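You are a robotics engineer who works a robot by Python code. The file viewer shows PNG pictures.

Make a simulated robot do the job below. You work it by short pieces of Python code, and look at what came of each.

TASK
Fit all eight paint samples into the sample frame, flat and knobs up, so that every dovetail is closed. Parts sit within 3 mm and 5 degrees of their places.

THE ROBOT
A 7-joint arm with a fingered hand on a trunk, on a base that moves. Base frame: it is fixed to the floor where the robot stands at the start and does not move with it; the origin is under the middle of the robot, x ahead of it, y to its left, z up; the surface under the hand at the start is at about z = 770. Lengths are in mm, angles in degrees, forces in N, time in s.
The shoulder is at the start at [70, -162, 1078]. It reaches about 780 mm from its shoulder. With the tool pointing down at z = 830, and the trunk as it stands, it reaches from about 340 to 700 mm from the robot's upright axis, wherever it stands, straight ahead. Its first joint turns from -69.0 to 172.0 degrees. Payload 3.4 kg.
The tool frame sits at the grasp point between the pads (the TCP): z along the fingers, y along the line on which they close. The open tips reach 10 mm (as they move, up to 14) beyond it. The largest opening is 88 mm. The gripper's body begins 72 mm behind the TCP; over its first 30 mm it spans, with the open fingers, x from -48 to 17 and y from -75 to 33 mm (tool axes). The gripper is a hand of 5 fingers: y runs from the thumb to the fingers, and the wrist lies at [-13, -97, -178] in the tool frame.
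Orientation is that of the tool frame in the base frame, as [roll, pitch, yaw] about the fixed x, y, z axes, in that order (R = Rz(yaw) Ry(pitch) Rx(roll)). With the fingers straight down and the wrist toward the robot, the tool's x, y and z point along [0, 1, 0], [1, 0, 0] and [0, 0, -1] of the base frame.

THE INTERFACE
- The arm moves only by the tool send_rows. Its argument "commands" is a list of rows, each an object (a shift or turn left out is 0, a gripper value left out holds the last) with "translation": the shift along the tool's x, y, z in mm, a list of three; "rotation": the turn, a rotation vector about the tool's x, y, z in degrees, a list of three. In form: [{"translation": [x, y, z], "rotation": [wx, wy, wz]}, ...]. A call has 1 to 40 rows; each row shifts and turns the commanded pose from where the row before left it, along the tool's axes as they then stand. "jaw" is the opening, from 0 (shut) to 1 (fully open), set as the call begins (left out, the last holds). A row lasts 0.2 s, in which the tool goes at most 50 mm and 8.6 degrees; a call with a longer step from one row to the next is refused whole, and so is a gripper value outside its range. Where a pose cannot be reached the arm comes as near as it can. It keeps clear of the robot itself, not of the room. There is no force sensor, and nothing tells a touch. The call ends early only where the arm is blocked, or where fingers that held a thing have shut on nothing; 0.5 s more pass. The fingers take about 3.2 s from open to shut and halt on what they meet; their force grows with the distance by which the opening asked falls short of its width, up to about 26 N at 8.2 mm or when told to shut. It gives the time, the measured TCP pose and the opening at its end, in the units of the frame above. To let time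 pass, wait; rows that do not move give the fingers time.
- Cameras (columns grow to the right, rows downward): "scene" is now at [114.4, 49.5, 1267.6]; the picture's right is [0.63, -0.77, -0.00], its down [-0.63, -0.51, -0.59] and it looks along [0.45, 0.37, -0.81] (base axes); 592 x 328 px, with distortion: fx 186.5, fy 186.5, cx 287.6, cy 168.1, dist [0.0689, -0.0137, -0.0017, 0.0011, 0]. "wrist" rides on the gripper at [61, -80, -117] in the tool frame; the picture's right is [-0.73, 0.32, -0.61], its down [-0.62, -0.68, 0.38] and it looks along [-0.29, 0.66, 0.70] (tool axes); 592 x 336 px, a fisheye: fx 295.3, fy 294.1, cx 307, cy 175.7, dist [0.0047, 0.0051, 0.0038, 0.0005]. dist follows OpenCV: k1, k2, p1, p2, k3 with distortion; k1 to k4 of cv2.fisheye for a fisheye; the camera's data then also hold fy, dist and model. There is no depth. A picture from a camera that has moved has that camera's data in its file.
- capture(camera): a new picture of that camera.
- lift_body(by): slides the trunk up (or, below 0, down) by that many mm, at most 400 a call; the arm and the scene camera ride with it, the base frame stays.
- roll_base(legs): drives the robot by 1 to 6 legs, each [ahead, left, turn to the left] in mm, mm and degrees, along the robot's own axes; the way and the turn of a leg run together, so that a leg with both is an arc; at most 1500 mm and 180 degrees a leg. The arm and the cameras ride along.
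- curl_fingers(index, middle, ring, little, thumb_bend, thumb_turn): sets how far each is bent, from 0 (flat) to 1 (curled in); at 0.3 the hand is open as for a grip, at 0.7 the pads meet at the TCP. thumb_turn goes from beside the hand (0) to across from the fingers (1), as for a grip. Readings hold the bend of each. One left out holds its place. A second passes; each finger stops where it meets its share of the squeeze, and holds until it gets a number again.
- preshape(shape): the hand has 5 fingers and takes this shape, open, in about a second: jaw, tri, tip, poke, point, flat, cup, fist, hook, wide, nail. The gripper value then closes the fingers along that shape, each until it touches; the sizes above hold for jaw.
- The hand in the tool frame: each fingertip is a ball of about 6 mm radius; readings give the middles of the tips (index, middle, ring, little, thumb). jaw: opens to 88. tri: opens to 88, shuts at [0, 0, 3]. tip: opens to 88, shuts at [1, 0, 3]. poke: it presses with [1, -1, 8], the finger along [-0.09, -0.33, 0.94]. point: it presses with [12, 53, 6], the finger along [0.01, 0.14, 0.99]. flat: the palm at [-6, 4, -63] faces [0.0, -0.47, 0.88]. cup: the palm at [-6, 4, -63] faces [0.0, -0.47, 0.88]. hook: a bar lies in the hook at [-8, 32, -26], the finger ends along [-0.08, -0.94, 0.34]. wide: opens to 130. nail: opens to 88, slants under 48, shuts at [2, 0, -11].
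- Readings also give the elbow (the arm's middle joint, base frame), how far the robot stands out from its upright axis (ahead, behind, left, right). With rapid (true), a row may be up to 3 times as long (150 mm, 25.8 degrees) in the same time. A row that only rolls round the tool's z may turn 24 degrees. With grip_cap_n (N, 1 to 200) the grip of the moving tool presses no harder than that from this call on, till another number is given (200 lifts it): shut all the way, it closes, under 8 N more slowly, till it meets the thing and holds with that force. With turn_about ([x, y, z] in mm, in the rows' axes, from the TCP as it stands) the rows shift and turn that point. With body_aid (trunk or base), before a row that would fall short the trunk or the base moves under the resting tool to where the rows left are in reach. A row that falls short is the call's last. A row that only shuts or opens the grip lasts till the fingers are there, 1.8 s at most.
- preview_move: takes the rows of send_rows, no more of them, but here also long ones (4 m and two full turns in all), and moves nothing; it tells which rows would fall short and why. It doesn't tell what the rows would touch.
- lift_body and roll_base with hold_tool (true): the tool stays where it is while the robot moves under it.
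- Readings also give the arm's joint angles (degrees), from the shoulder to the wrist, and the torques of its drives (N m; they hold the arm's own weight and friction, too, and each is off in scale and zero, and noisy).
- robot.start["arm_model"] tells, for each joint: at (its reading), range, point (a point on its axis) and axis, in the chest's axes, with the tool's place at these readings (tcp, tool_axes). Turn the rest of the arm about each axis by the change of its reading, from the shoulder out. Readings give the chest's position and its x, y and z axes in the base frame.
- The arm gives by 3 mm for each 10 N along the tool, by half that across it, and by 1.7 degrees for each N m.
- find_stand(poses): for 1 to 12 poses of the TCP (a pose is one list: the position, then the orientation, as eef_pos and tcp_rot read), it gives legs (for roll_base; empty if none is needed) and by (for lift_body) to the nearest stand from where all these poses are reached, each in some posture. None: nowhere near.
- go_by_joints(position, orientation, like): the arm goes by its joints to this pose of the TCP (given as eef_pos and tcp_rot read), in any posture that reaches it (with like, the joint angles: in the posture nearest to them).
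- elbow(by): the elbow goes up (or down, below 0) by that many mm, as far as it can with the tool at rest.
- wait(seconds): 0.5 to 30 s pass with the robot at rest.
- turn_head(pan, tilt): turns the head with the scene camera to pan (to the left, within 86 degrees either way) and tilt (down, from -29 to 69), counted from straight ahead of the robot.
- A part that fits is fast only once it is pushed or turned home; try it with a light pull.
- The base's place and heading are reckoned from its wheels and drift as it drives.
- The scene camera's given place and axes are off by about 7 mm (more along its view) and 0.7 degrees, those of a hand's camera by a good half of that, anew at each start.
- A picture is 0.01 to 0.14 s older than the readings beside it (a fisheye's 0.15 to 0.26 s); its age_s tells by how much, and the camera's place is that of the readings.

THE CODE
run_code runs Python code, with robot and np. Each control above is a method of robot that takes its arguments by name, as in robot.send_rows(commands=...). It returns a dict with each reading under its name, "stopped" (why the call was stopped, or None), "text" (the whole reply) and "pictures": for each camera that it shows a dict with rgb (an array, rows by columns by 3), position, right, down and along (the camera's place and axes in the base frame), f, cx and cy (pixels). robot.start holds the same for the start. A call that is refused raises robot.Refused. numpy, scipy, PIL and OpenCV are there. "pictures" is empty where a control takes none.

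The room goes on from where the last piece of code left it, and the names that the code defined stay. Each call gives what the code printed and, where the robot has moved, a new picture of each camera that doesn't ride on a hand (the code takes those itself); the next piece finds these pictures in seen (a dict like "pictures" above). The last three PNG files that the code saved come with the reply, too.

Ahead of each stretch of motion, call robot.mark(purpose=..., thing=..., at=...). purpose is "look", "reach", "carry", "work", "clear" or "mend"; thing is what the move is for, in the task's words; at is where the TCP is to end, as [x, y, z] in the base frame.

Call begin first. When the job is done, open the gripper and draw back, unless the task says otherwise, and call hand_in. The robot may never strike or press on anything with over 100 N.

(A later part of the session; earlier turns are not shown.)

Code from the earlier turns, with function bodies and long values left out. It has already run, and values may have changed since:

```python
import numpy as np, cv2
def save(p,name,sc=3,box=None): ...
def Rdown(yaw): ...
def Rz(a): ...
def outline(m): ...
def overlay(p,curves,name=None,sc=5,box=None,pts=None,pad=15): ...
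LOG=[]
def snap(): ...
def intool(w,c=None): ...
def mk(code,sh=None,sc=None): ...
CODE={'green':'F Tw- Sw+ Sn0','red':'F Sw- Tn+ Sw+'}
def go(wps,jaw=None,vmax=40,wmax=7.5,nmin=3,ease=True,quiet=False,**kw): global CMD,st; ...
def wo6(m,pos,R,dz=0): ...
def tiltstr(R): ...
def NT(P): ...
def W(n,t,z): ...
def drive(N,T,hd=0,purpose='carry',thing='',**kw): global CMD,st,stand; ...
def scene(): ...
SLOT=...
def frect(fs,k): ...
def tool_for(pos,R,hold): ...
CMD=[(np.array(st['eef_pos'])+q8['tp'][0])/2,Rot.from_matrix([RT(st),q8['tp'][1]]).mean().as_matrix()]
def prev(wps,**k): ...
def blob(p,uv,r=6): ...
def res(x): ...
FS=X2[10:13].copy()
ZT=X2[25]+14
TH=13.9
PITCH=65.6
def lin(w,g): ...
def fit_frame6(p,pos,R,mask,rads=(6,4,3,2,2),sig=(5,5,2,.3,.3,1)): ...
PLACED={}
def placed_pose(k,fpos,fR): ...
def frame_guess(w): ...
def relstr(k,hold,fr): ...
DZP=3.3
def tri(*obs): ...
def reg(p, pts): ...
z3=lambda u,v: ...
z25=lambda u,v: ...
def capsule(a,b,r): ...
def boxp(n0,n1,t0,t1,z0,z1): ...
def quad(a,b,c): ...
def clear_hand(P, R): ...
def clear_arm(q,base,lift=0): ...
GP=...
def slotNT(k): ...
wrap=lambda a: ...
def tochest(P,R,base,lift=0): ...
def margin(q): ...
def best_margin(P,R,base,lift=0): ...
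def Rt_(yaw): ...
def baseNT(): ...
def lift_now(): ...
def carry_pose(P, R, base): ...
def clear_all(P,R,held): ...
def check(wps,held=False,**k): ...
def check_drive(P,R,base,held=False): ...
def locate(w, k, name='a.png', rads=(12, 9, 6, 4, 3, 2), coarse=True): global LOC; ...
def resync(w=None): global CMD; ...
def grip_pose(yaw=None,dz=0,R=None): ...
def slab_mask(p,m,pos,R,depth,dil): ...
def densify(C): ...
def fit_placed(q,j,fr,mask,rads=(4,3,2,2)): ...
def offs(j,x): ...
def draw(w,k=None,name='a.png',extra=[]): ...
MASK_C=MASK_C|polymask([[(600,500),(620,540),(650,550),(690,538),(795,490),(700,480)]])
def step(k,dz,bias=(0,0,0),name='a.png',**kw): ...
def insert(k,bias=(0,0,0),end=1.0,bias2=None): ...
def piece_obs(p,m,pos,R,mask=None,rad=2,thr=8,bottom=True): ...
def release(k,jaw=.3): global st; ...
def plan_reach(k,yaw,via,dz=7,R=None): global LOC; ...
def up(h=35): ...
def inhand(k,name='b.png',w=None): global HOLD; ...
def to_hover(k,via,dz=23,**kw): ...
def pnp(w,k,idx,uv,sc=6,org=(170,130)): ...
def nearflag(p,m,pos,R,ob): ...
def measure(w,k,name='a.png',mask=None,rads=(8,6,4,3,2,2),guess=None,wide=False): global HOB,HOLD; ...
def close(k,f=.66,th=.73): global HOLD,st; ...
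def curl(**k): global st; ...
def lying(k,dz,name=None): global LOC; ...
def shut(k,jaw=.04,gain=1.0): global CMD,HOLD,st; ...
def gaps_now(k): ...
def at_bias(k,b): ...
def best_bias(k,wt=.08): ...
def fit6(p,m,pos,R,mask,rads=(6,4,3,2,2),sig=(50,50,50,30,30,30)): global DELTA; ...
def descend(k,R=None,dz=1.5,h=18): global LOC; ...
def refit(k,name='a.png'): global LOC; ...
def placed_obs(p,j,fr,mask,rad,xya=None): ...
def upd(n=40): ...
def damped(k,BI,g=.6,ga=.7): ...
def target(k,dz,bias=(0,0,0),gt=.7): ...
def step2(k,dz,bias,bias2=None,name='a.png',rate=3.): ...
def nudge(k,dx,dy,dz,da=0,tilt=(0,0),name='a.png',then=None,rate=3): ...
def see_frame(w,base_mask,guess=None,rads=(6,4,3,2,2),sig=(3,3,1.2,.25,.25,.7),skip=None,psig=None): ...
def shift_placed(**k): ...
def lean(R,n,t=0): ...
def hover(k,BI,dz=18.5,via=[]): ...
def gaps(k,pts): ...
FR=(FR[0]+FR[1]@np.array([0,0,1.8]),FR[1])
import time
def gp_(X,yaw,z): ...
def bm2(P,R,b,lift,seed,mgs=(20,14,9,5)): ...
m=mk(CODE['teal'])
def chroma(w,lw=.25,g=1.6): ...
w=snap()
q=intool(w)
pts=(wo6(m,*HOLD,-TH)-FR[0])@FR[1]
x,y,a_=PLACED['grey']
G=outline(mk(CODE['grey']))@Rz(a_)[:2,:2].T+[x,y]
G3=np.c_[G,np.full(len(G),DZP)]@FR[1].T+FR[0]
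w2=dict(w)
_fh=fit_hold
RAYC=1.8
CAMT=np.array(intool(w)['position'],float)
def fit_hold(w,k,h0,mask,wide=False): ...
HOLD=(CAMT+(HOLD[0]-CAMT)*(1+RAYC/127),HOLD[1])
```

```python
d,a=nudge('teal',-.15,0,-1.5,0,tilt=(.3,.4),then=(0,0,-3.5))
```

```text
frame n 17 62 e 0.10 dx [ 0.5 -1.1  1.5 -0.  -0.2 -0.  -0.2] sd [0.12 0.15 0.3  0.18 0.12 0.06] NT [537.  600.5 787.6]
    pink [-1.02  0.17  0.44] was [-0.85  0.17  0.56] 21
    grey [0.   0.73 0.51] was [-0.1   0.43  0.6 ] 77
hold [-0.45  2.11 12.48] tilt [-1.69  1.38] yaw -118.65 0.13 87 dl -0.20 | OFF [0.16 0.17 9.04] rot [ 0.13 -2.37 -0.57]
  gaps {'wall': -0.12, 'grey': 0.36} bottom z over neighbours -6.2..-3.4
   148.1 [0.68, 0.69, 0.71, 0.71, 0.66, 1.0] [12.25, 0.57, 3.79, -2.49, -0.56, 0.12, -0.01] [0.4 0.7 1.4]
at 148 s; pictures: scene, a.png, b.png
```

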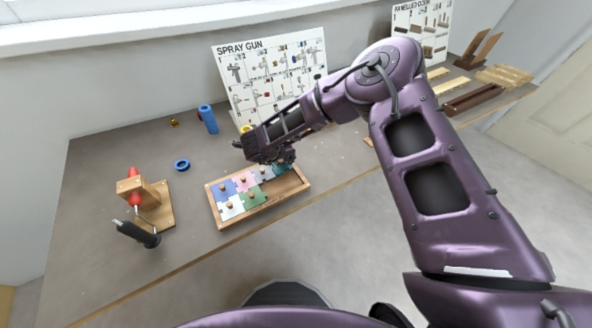

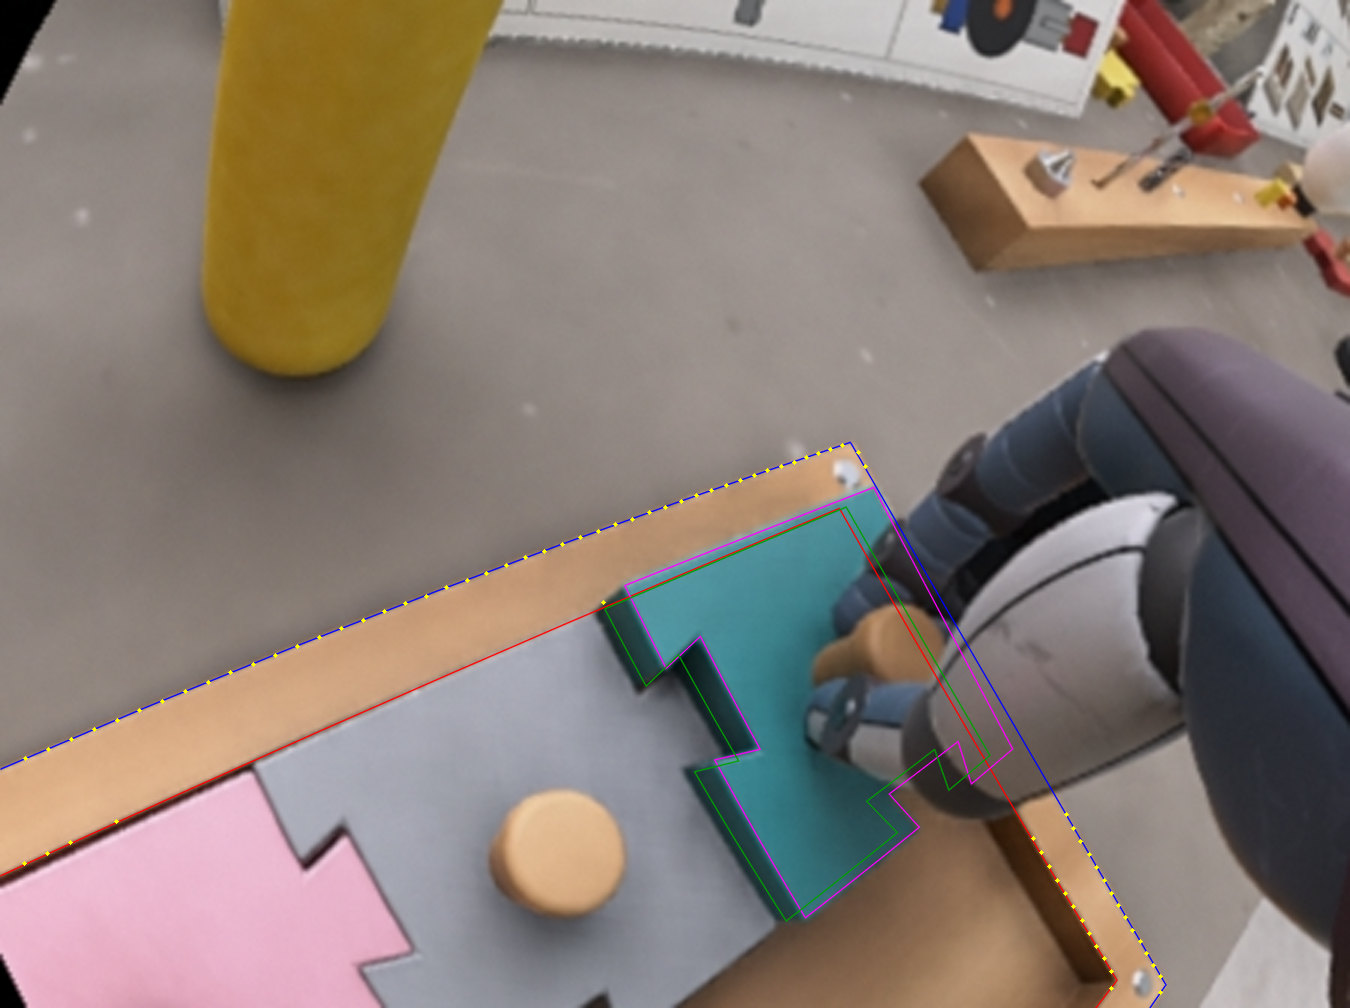

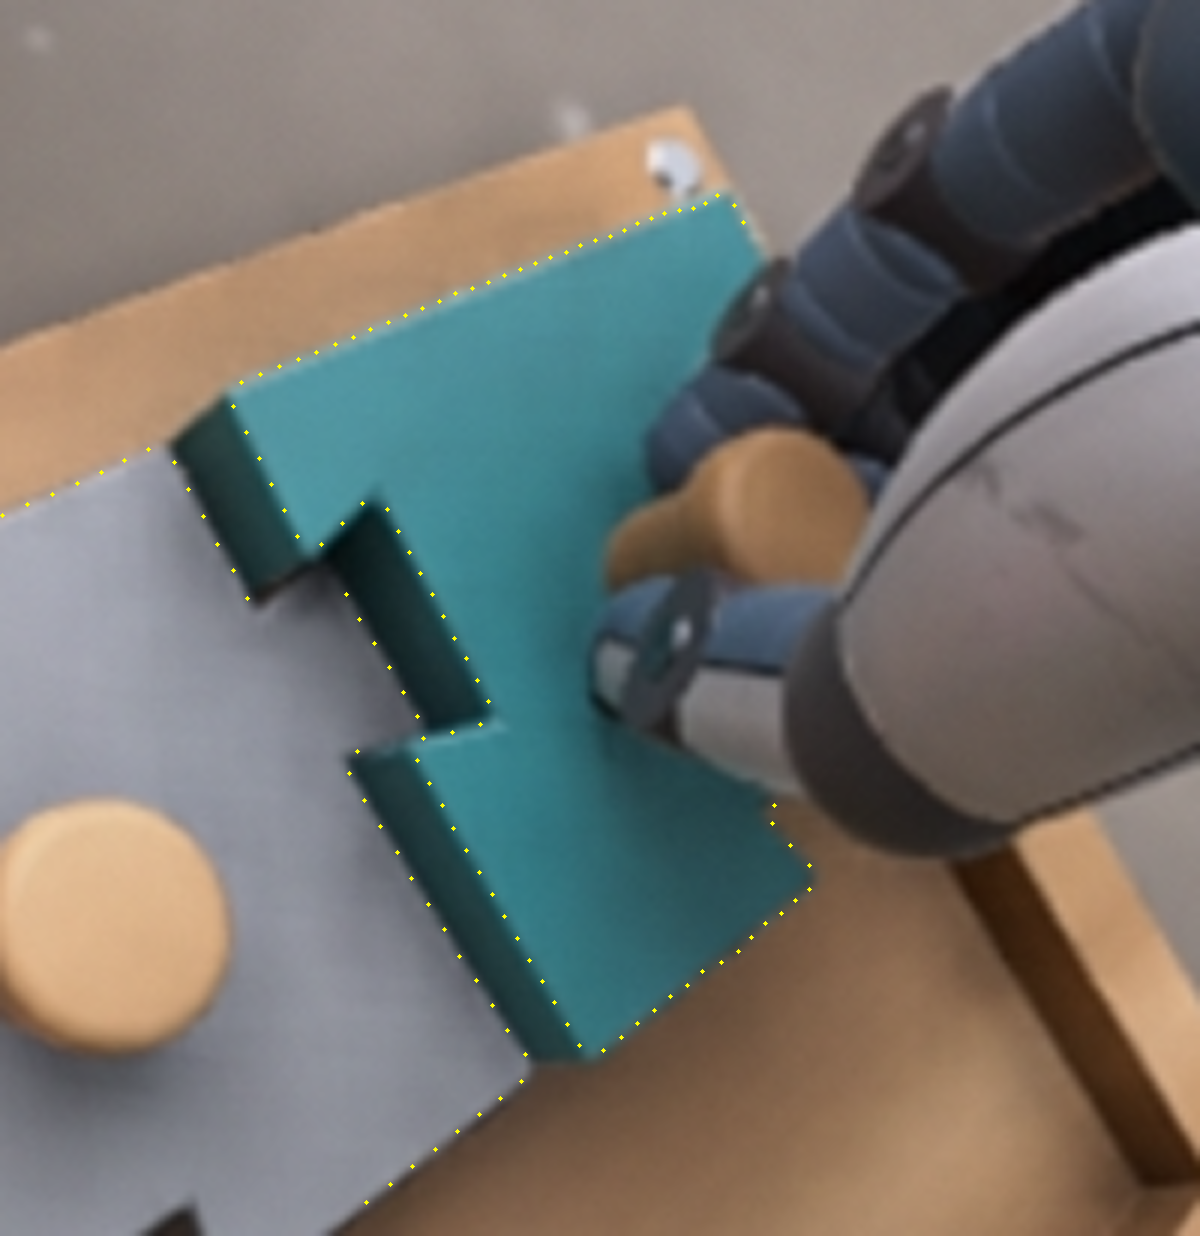

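```python
d,a=nudge('teal',-1.0,.35,1.2,.8,tilt=(0,.8),then=(0,0,-2.4))
```

```text
frame n 15 62 e 0.10 dx [ 0.4  0.3  0.  -0.2 -0.3  0.2 -0.2] sd [0.12 0.16 0.29 0.16 0.12 0.06] NT [537.6 599.9 787.2]
    pink [-1.02  0.19  0.41] was [-0.85  0.17  0.56] 22
    grey [-0.16  0.82  0.43] was [-0.1   0.43  0.6 ] 67
hold [-0.49  2.16 12.27] tilt [-1.33  0.96] yaw -119.60 0.09 86 dl -0.21 | OFF [-0.79  0.46  6.93] rot [-0.04 -1.71 -0.38]
  gaps {'wall': 1.08, 'grey': 0.6} bottom z over neighbours -7.9..-6.0
   148.7 [0.67, 0.69, 0.71, 0.71, 0.66, 1.0] [11.85, 0.2, 3.55, -2.78, -0.4, 0.34, -0.05] [ 0.3 -0.7 -0.1]
at 149 s; pictures: scene, a.png, b.png
```

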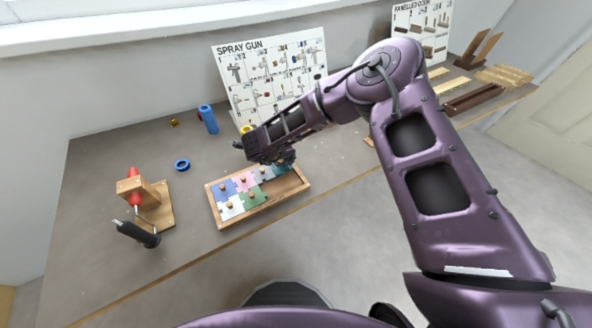

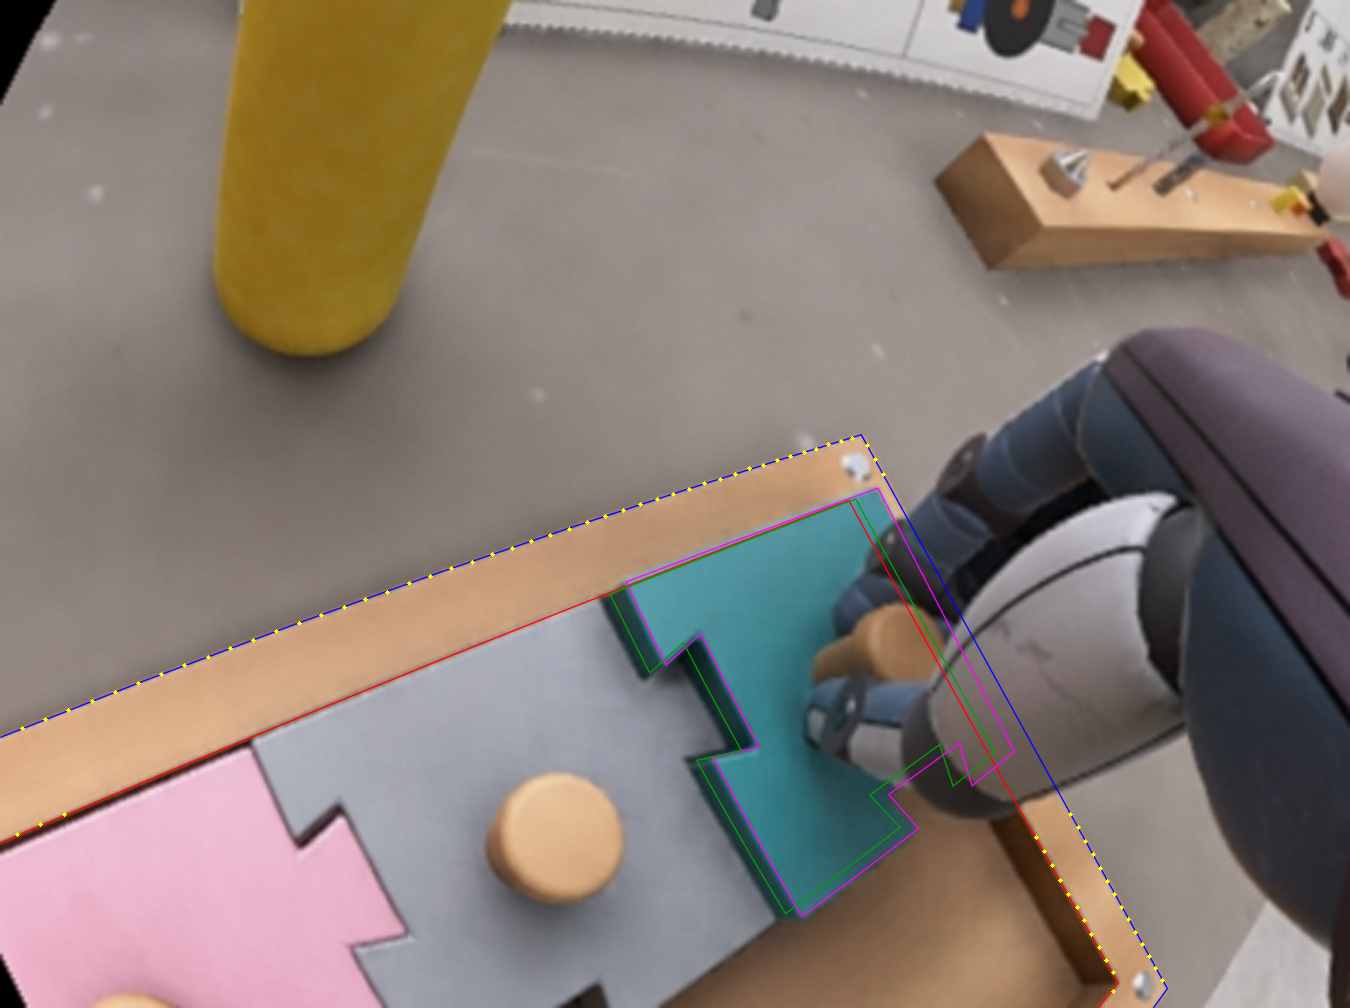

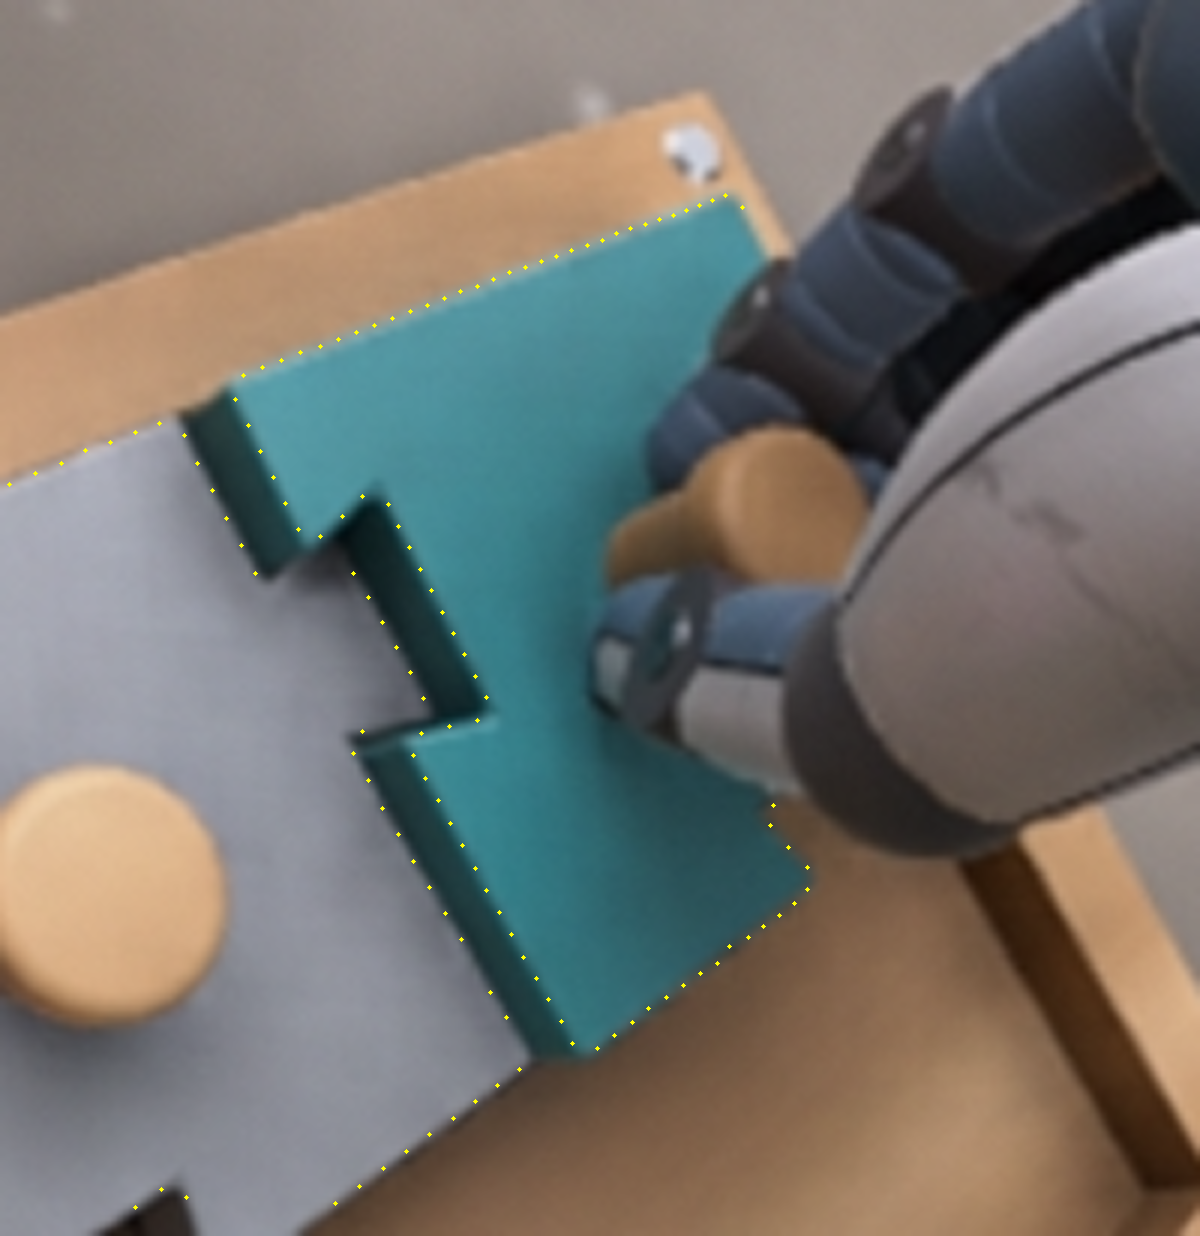

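```python
upd(); d,a=step2('teal',.2,(-.6,.45,-.3),(.2,.35,.1),rate=4)
```

```text
frame n 28 61 e 0.10 dx [-0.3  1.   0.3 -0.   0.2 -0.3 -0.3] sd [0.12 0.15 0.28 0.15 0.12 0.06] NT [538.2 598.6 787.4]
    pink [-0.94  0.28  0.41] was [-0.85  0.17  0.56] 22
    grey [-0.27  0.69  0.18] was [-0.16  0.82  0.43] 51
hold [-0.59  1.64 12.21] tilt [ 1.84 -0.73] yaw -119.70 0.15 84 dl -0.19 | OFF [-0.79  1.41  0.08] rot [-3.19  1.96 -0.43]
  gaps {'wall': 1.53, 'grey': -0.14} bottom z over neighbours -16.7..-10.9
   149.7 [0.67, 0.69, 0.71, 0.71, 0.67, 1.0] [11.99, 1.32, 3.49, -2.08, -0.43, 0.32, -0.03] [ 0.6 -1.4  0. ]
at 150 s; pictures: scene, a.png, b.png
```

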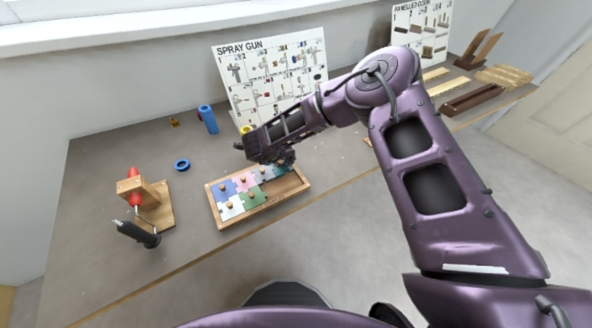

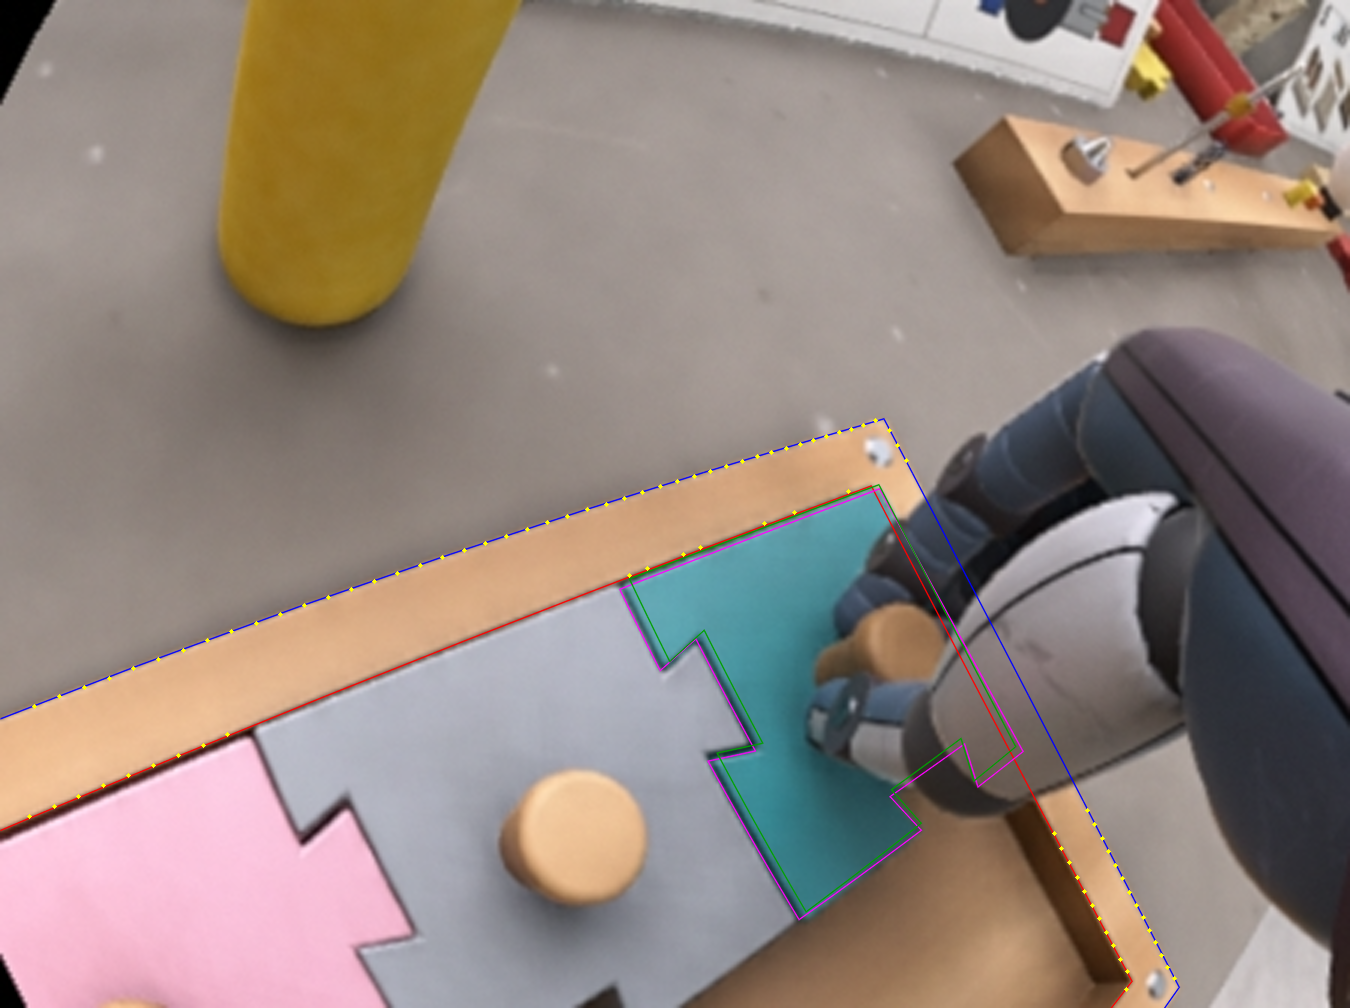

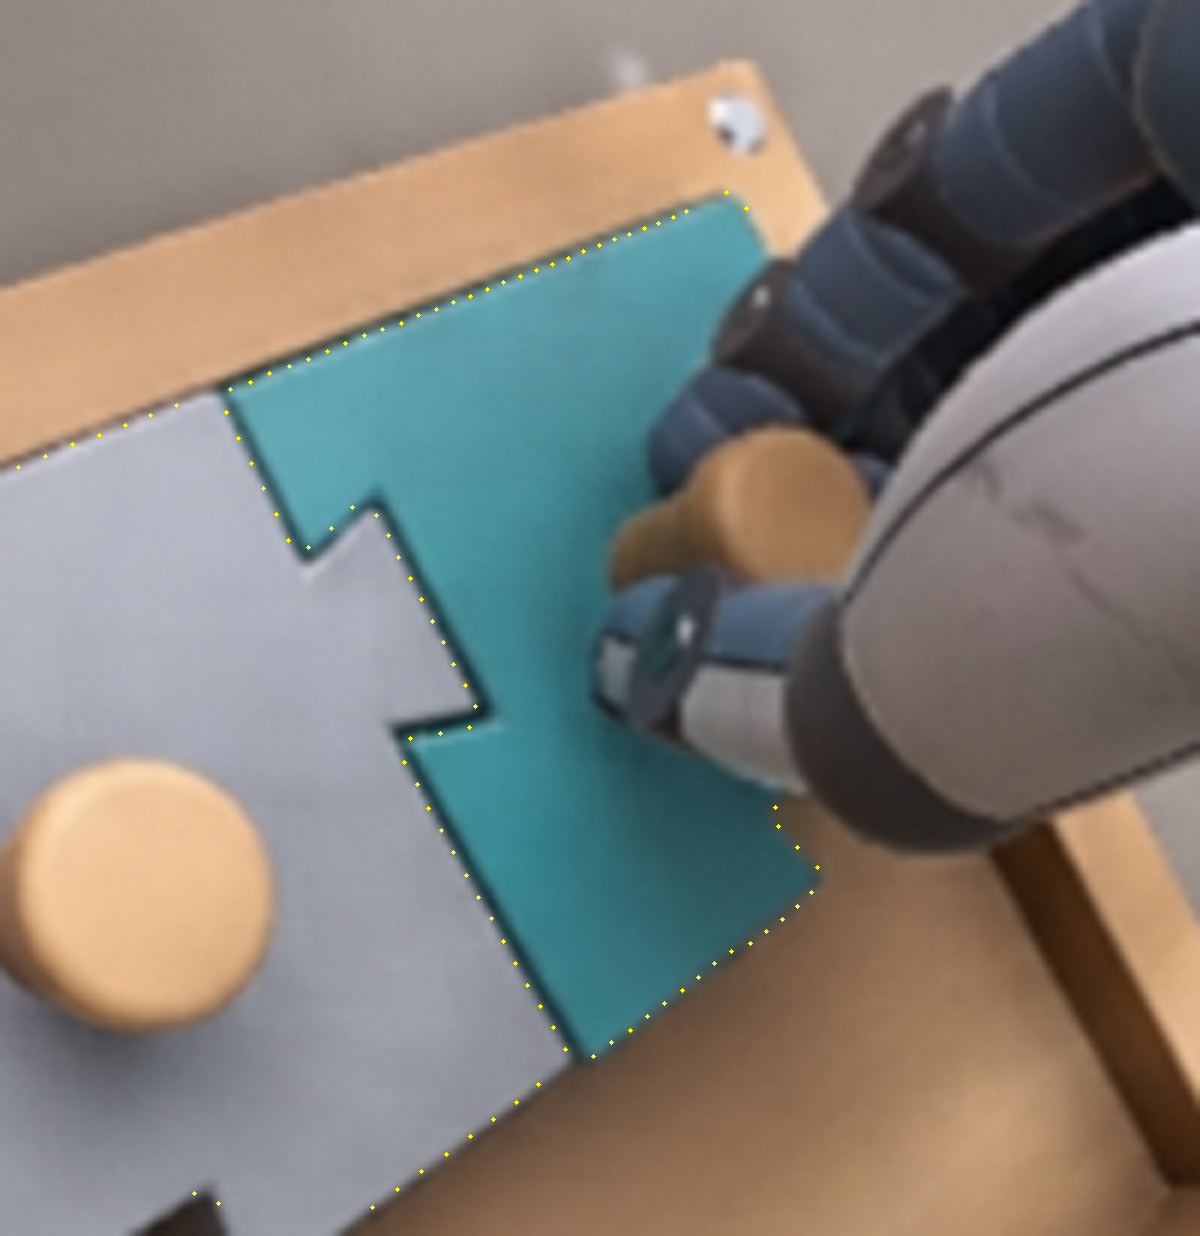

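```python
Rf=CMD[1]@FR[1]; dd=np.array([1.0,0,-.5])
go([(CMD[0]+Rf@dd,CMD[1],1)],nmin=1,ease=False,quiet=True)
FR=(FR[0]-FR[1]@dd,FR[1]); RAYC=0; HOLD=LOG[-2]['HOLD']
release('teal'); print({k:offs(k,v) for k,v in PLACED.items()})
```

```text
151.7 29.2 [0.58, 0.58, 0.58, 0.58, 0.56, 1.0]
 frame n 17 59 e 0.09 dx [ 0.  -0.5 -0.8 -0.1 -0.   0.4 -0.3] sd [0.12 0.16 0.3  0.16 0.13 0.07] NT [537.3 599.9 790.5]
    pink [-1.03  0.31  0.4 ] was [-0.85  0.17  0.56] 25
    grey [-0.2   0.74  0.21] was [-0.16  0.82  0.43] 52
hold [-0.19 -0.14 10.38] tilt [-1.13  1.13] yaw -119.73 0.09 76 dl -0.19 | OFF [0.52 2.93 0.42] rot [-0.04  0.32 -0.1 ]
{'green': array([-0.46, -0.95,  0.29]), 'white': array([-0.23, -1.14, -0.26]), 'blue': array([-0.8 , -0.4 ,  0.03]), 'pink': array([-0.85,  0.17,  0.56]), 'grey': array([-0.16,  0.82,  0.43]), 'teal': array([ 0.52,  2.93, -0.1 ])}
at 152 s; pictures: scene, a.png, b.png
```

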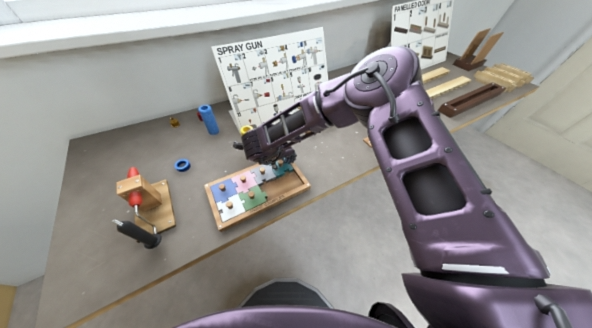

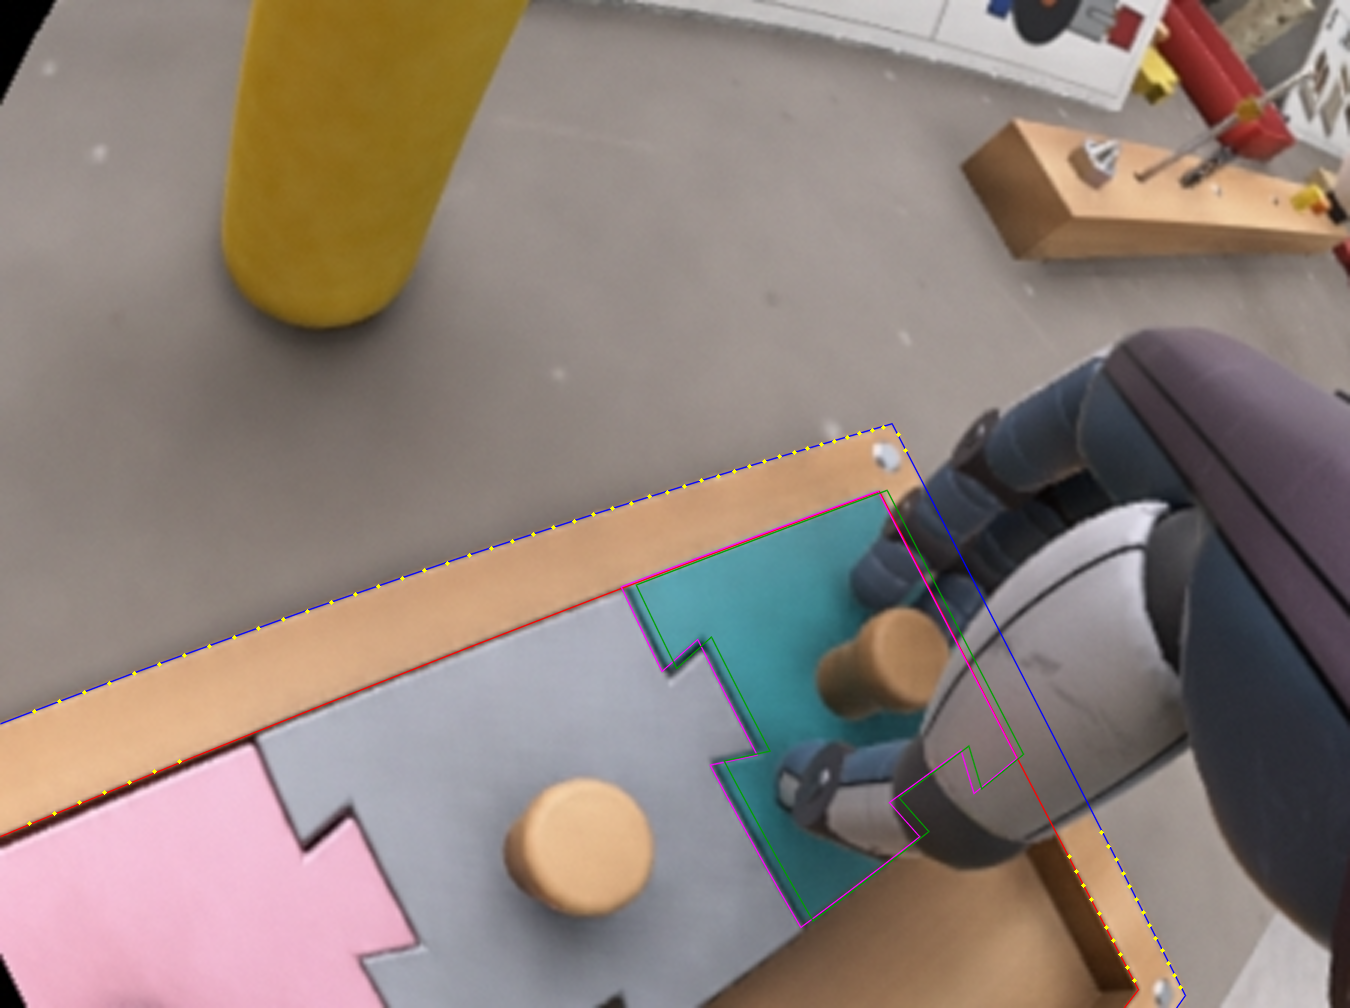

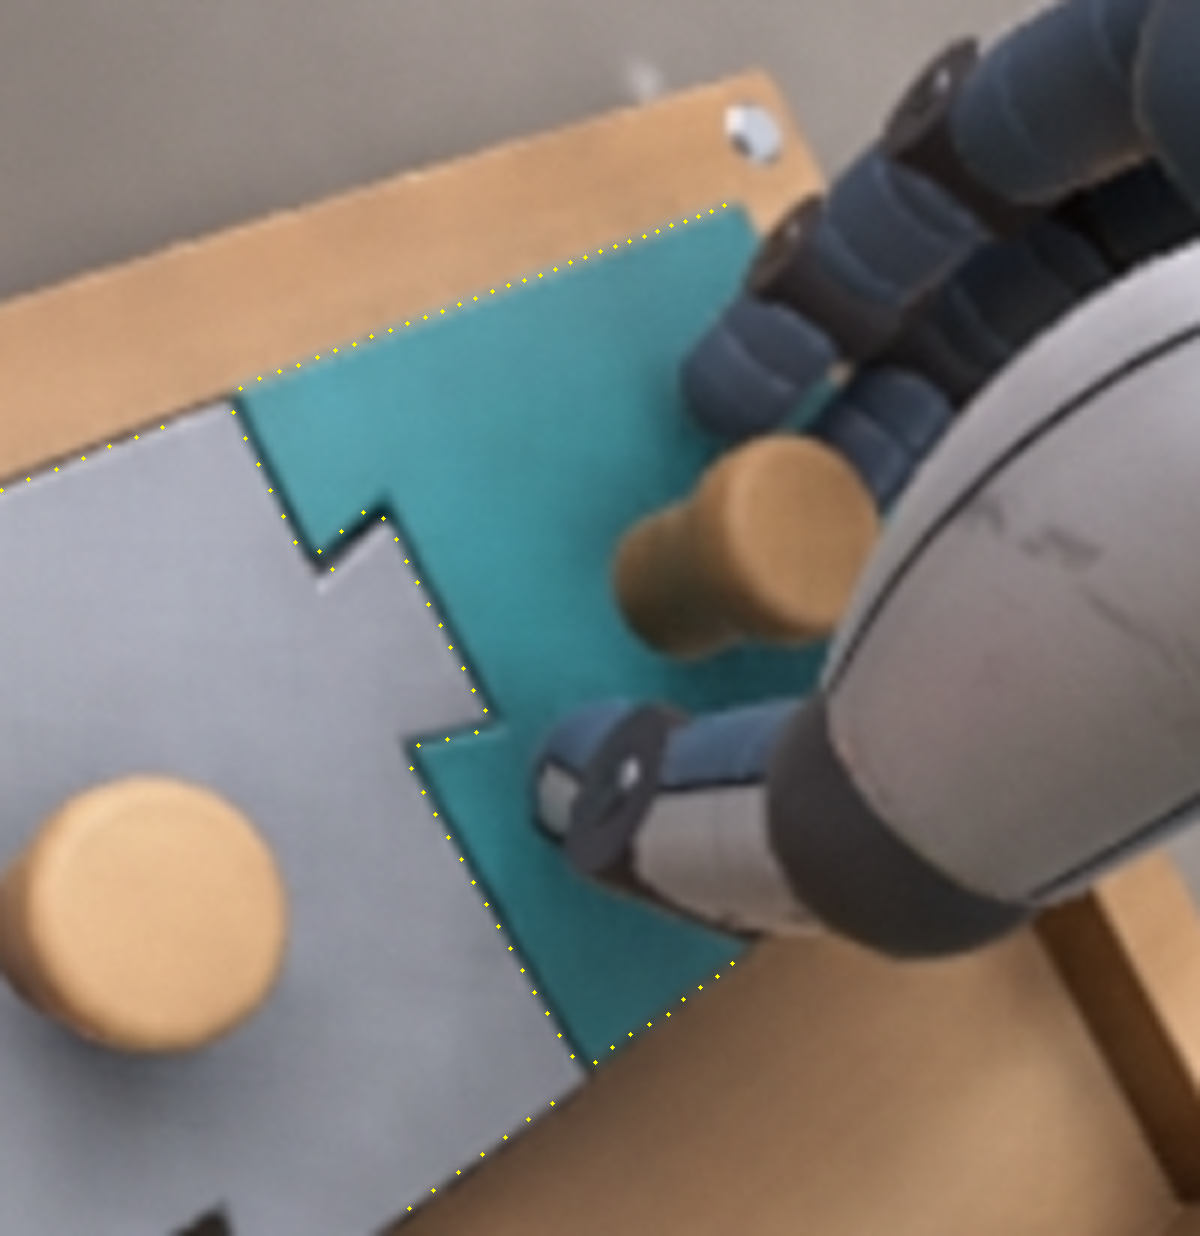

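```python
PLACED['teal']=(SLOT['teal'][0]*PITCH+.45,SLOT['teal'][1]*PITCH+1.1,-90.1); PLACED['grey']=(SLOT['grey'][0]*PITCH-.2,SLOT['grey'][1]*PITCH+.75,.25)
BOTTOM=True; DPRI=(0,.35)
t0=time.time(); res=[]
for g in (160,170,180):
  for lift in (-80,0):
    for T in (-350,-250,-150,-50):
        for h in (20,35,50,65):
            b=(200,T,h)
            m1,q1=bm2(*gp_(GP['yellow'],g,ZT),b,lift,[85,45,-100,70,-115,40,-150])
            if m1 and q1[6]<0: print(g,lift,b,m1,q1.round(0))
  print(g,clear_hand(*gp_(GP['yellow'],g,ZT)))
print(time.time()-t0)
```

```text
160 -80 (200, -50, 65) 20 [ -17.  127.  -47.   91. -144.  -29. -102.]
160 0 (200, -50, 65) 20 [ -38.  123.  -39.   87. -116.  -32. -127.]
160 (np.float64(40.41831109816662), np.str_('poster'))
170 -80 (200, -150, 65) 14 [ -38.  132.  -27.   80. -142.  -34.  -99.]
170 -80 (200, -50, 65) 20 [ -22.  127.  -46.   85. -144.  -39. -109.]
170 0 (200, -50, 65) 20 [ -43.  123.  -38.   81. -123.  -40. -127.]
170 (np.float64(39.22216928899924), np.str_('poster'))
180 -80 (200, -150, 65) 14 [ -41.  131.  -25.   74. -146.  -44. -103.]
180 -80 (200, -50, 65) 20 [ -28.  127.  -44.   79. -144.  -49. -114.]
180 0 (200, -50, 65) 20 [ -46.  122.  -35.   75. -133.  -47. -126.]
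180 (np.float64(38.8031620635845), np.str_('poster'))
2.192183017730713
at 152 s; pictures: none, as the robot has not moved
```

```python
for g in (110,115,120,125,130): print(g,clear_hand(*gp_(GP['red'],g,ZT)))
B=(165,-235,0); g=120
print(best_margin(*gp_(GP['red'],g,ZT),B))
for Pa in ([600,-225,985],[580,-225,975]):
    Pc,Rc=carry_pose(Pa,Rdown(g),B); print(NT(Pc))
    wps=[up(40),(Pc,Rc)]
    print(check(wps)); check_drive(Pc,Rc,B); print(best_margin(Pa,Rdown(g),B))
save(scene(),'a.png',3,(300,0,592,250))
```

```text
110 (np.float64(10.478502464391802), np.str_('slat'))
115 (np.float64(12.686703233436727), np.str_('slat'))
120 (np.float64(15.3921645853903), np.str_('slat'))
125 (np.float64(18.199269912146615), np.str_('slat'))
130 (np.float64(17.748151341940126), np.str_('slat'))
(20, array([  78.91860389,   30.50357504,  -97.09624092,  107.29823804, -134.84679797,   58.52093409, -119.99897342]))
[502.796406   525.34556748 985.        ]
clear 84yr 84yr 85yr 84yr 89yr 98yr 108yr 122yr 138yr 156yr 171yr 178yr
every row is in reach
(True, np.float64(84.03650811178353))
drive clear (np.float64(35.59066439566619), np.str_('gun'))
(20, array([ 123.42099832,   31.78445463, -109.83891499,  124.        , -102.37430179,   56.09552982, -110.37545604]))
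[484.94468963 534.3631183  975.        ]
clear 84yr 84yr 85yr 84yr 89yr 99yr 111yr 125yr 143yr 163yr 179yr 187yr
every row is in reach
(True, np.float64(84.03834687885693))
drive clear (np.float64(25.004063139459838), np.str_('gun'))
(15, array([ 122.28531988,   32.31179039, -108.84268636,  129.        , -105.90391523,   58.20497567, -105.07623842]))
at 152 s; pictures: scene, a.png
```

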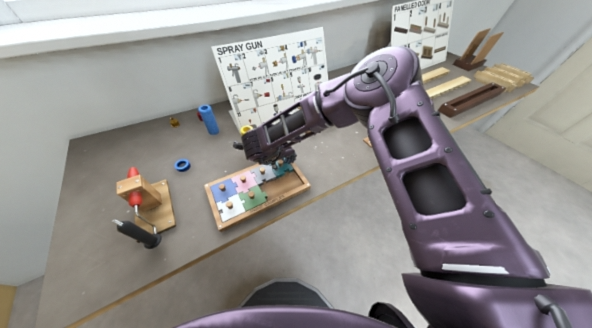

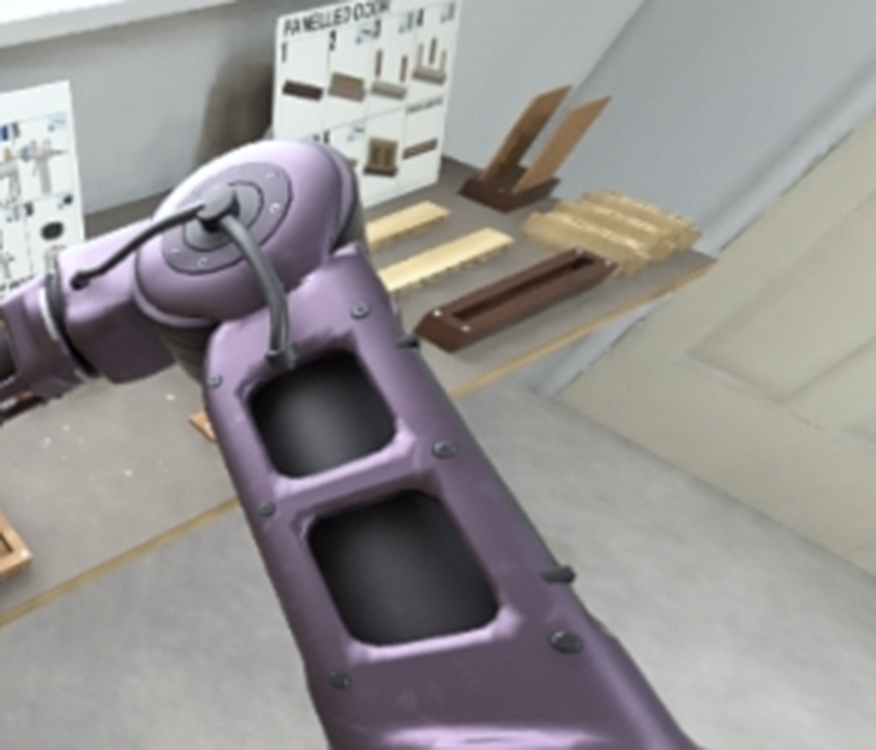

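```python
g=124; Pc,Rc=carry_pose([615,-225,1000],Rdown(g),B); wps=[up(40),(Pc,Rc)]
ok,c=check(wps); c2=check_drive(Pc,Rc,B); assert ok and c>40 and c2>40
robot.mark(purpose='reach',thing='red paint sample',at=W(667,-221,795).round(0).tolist())
go(wps,jaw=.34); wTop=snap(); save(wTop,'b.png',2.5,(0,0,592,336))
drive(*B,purpose=None); w=snap(); resync()
locate(w,'red')
```

```text
clear 84yr 84yr 85yr 84yr 87yr 95yr 103yr 114yr 127yr 142yr 159yr 172yr 178yr
every row is in reach
drive clear (np.float64(52.8911070314056), np.str_('gun'))
{'stopped': None, 't': 154.7, 'eef_pos': [369.7, 631.7, 1000.5], 'tcp_rot': [179.5, 0.0, 111.6], 'finger_gap': 30.4, 'joint angles': [129.1, 30.0, -115.6, 119.0, -95.2, 48.1, -119.6], 'robot x, y, heading': [-72.0, 717.4, -12.3], 'chest position': [-74.3, 716.8, 1078.6]}
  read-cmd [-0.2  0.4  0.5] [ 0.18 -0.46 -0.1 ]
{'stopped': None, 't': 159.9, 'eef_pos': [647.0, -101.1, 1001.7], 'tcp_rot': [179.8, 0.0, 138.0], 'finger_gap': 30.4, 'joint angles': [129.1, 29.8, -115.5, 118.8, -95.0, 48.2, -119.6], 'robot x, y, heading': [212.5, -218.1, 14.3], 'chest position': [211.7, -225.9, 1078.0]}
  NT [ 151.1 -264.4    0. ] -0.1999999999999993 read-cmd [ 0.8 -3.9  1.7]
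in tool [-12.84  85.96 219.88] tilt [0.23 0.32] yaw 46.01 0.16 138 NT [ 679.  -221.3  780.8] -190.5
at 160 s; pictures: scene, b.png, a.png
```

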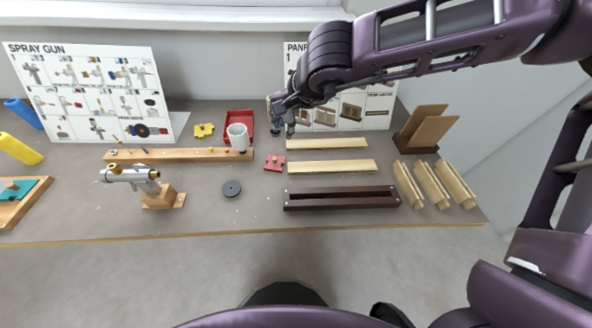

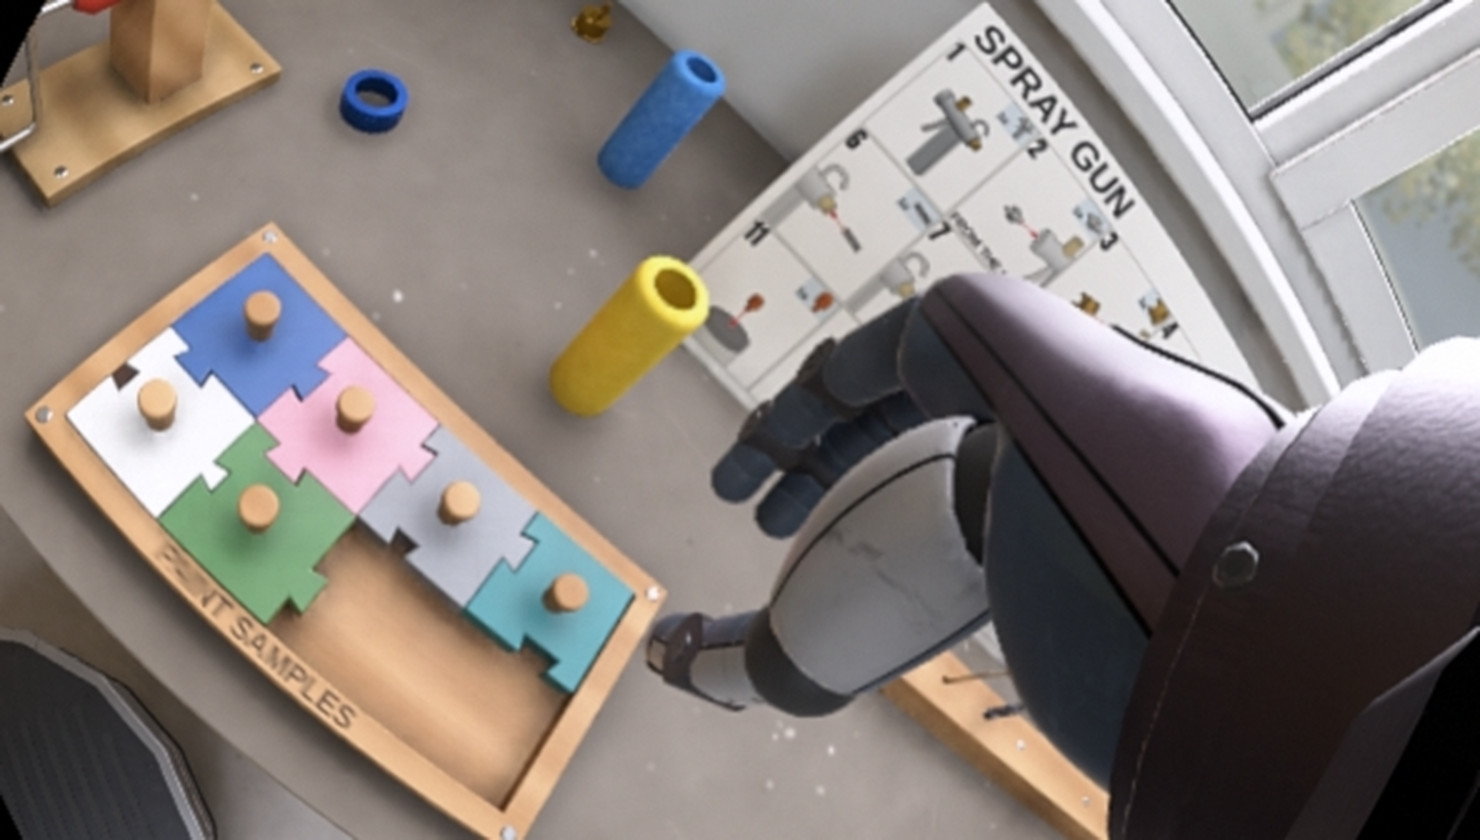

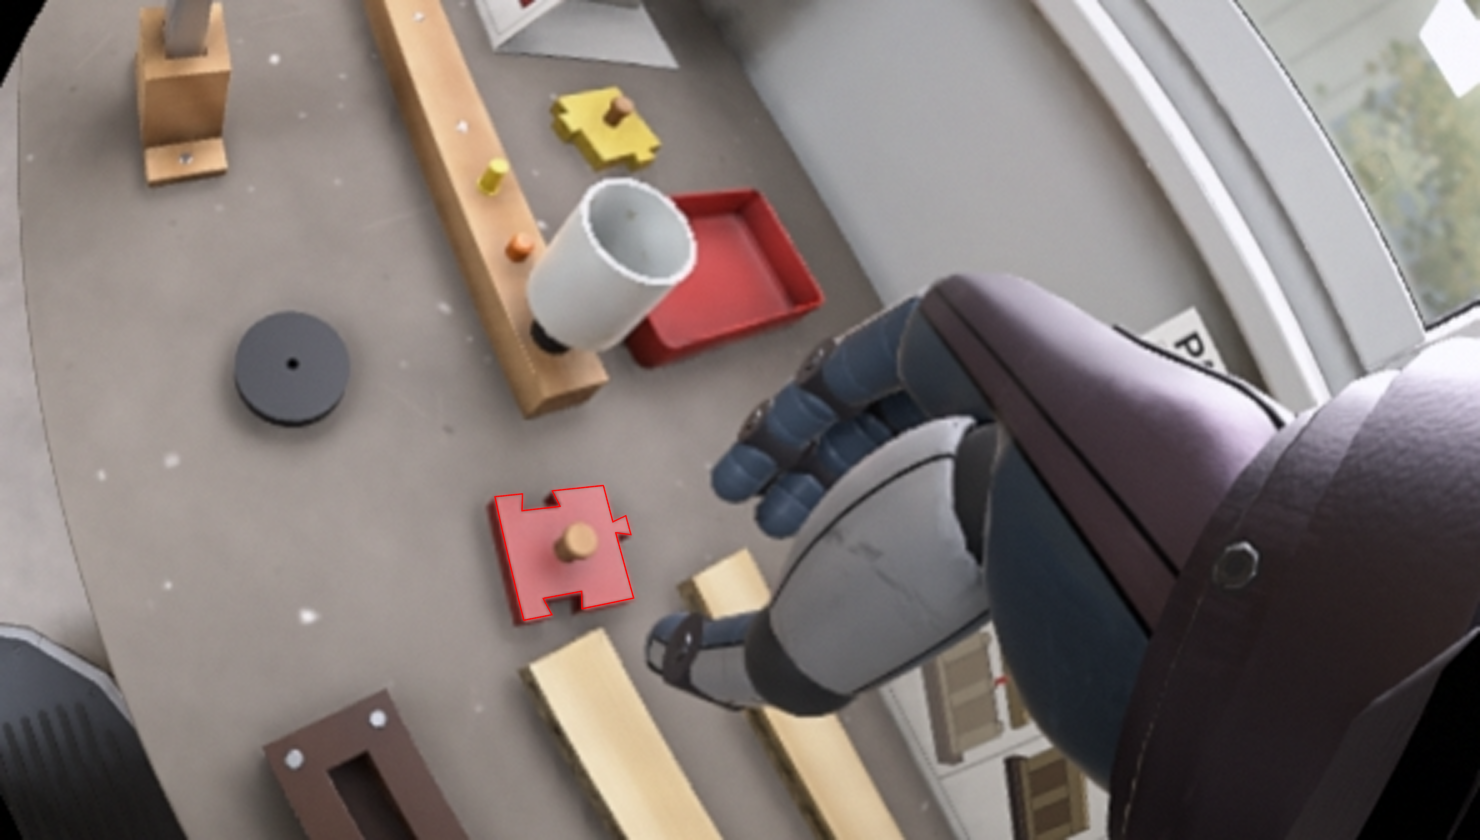

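```python
save(wTop,'b.png',12,(10,110,110,190))
print([n for n,f in globals().items() if inspect.isfunction(f)])
q=cal(w)
def hit(q,uv,z):
    uv=np.array(uv,float); o=least_squares(lambda x:proj(q,np.array([[x[0],x[1],z]]))[0]-uv,q['position'][:2]+np.array([50,50])); return NT([*o.x,z]).round(0)
for nm,uv,z in [('slat c1',(603/2.5,630/2.5),785),('slat c2',(530/2.5,667/2.5),785),('slat2',(745/2.5,550/2.5),785),('cup top',(640/2.5,232/2.5),903),('cup foot',(548/2.5,338/2.5),797),('rail',(545/2.5,385/2.5),797),('lid',(292/2.5,365/2.5),780),('yellow',(610/2.5,122/2.5),784),('poster corner',(495/2.5,50/2.5),772),('poster back',(678/2.5,68/2.5),772)]): print(nm,hit(q,uv,z))
P,R=grip_pose(124,8); print(NT(P)); print(check([(P+W(-8,-3,60),R,1.3),(P,R,1.6)],vmax=38))
```

```text
Traceback (most recent call last):
  File "code118", line 6
    for nm,uv,z in [('slat c1',(603/2.5,630/2.5),785),('slat c2',(530/2.5,667/2.5),785),('slat2',(745/2.5,550/2.5),785),('cup top',(640/2.5,232/2.5),903),('cup foot',(548/2.5,338/2.5),797),('rail',(545/2.5,385/2.5),797),('lid',(292/2.5,365/2.5),780),('yellow',(610/2.5,122/2.5),784),('poster corner',(495/2.5,50/2.5),772),('poster back',(678/2.5,68/2.5),772)]): print(nm,hit(q,uv,z))
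                                                                                                                                                                                                                                                                                                                                                                       ^
SyntaxError: unmatched ')'
at 160 s; pictures: none, as the robot has not moved
```

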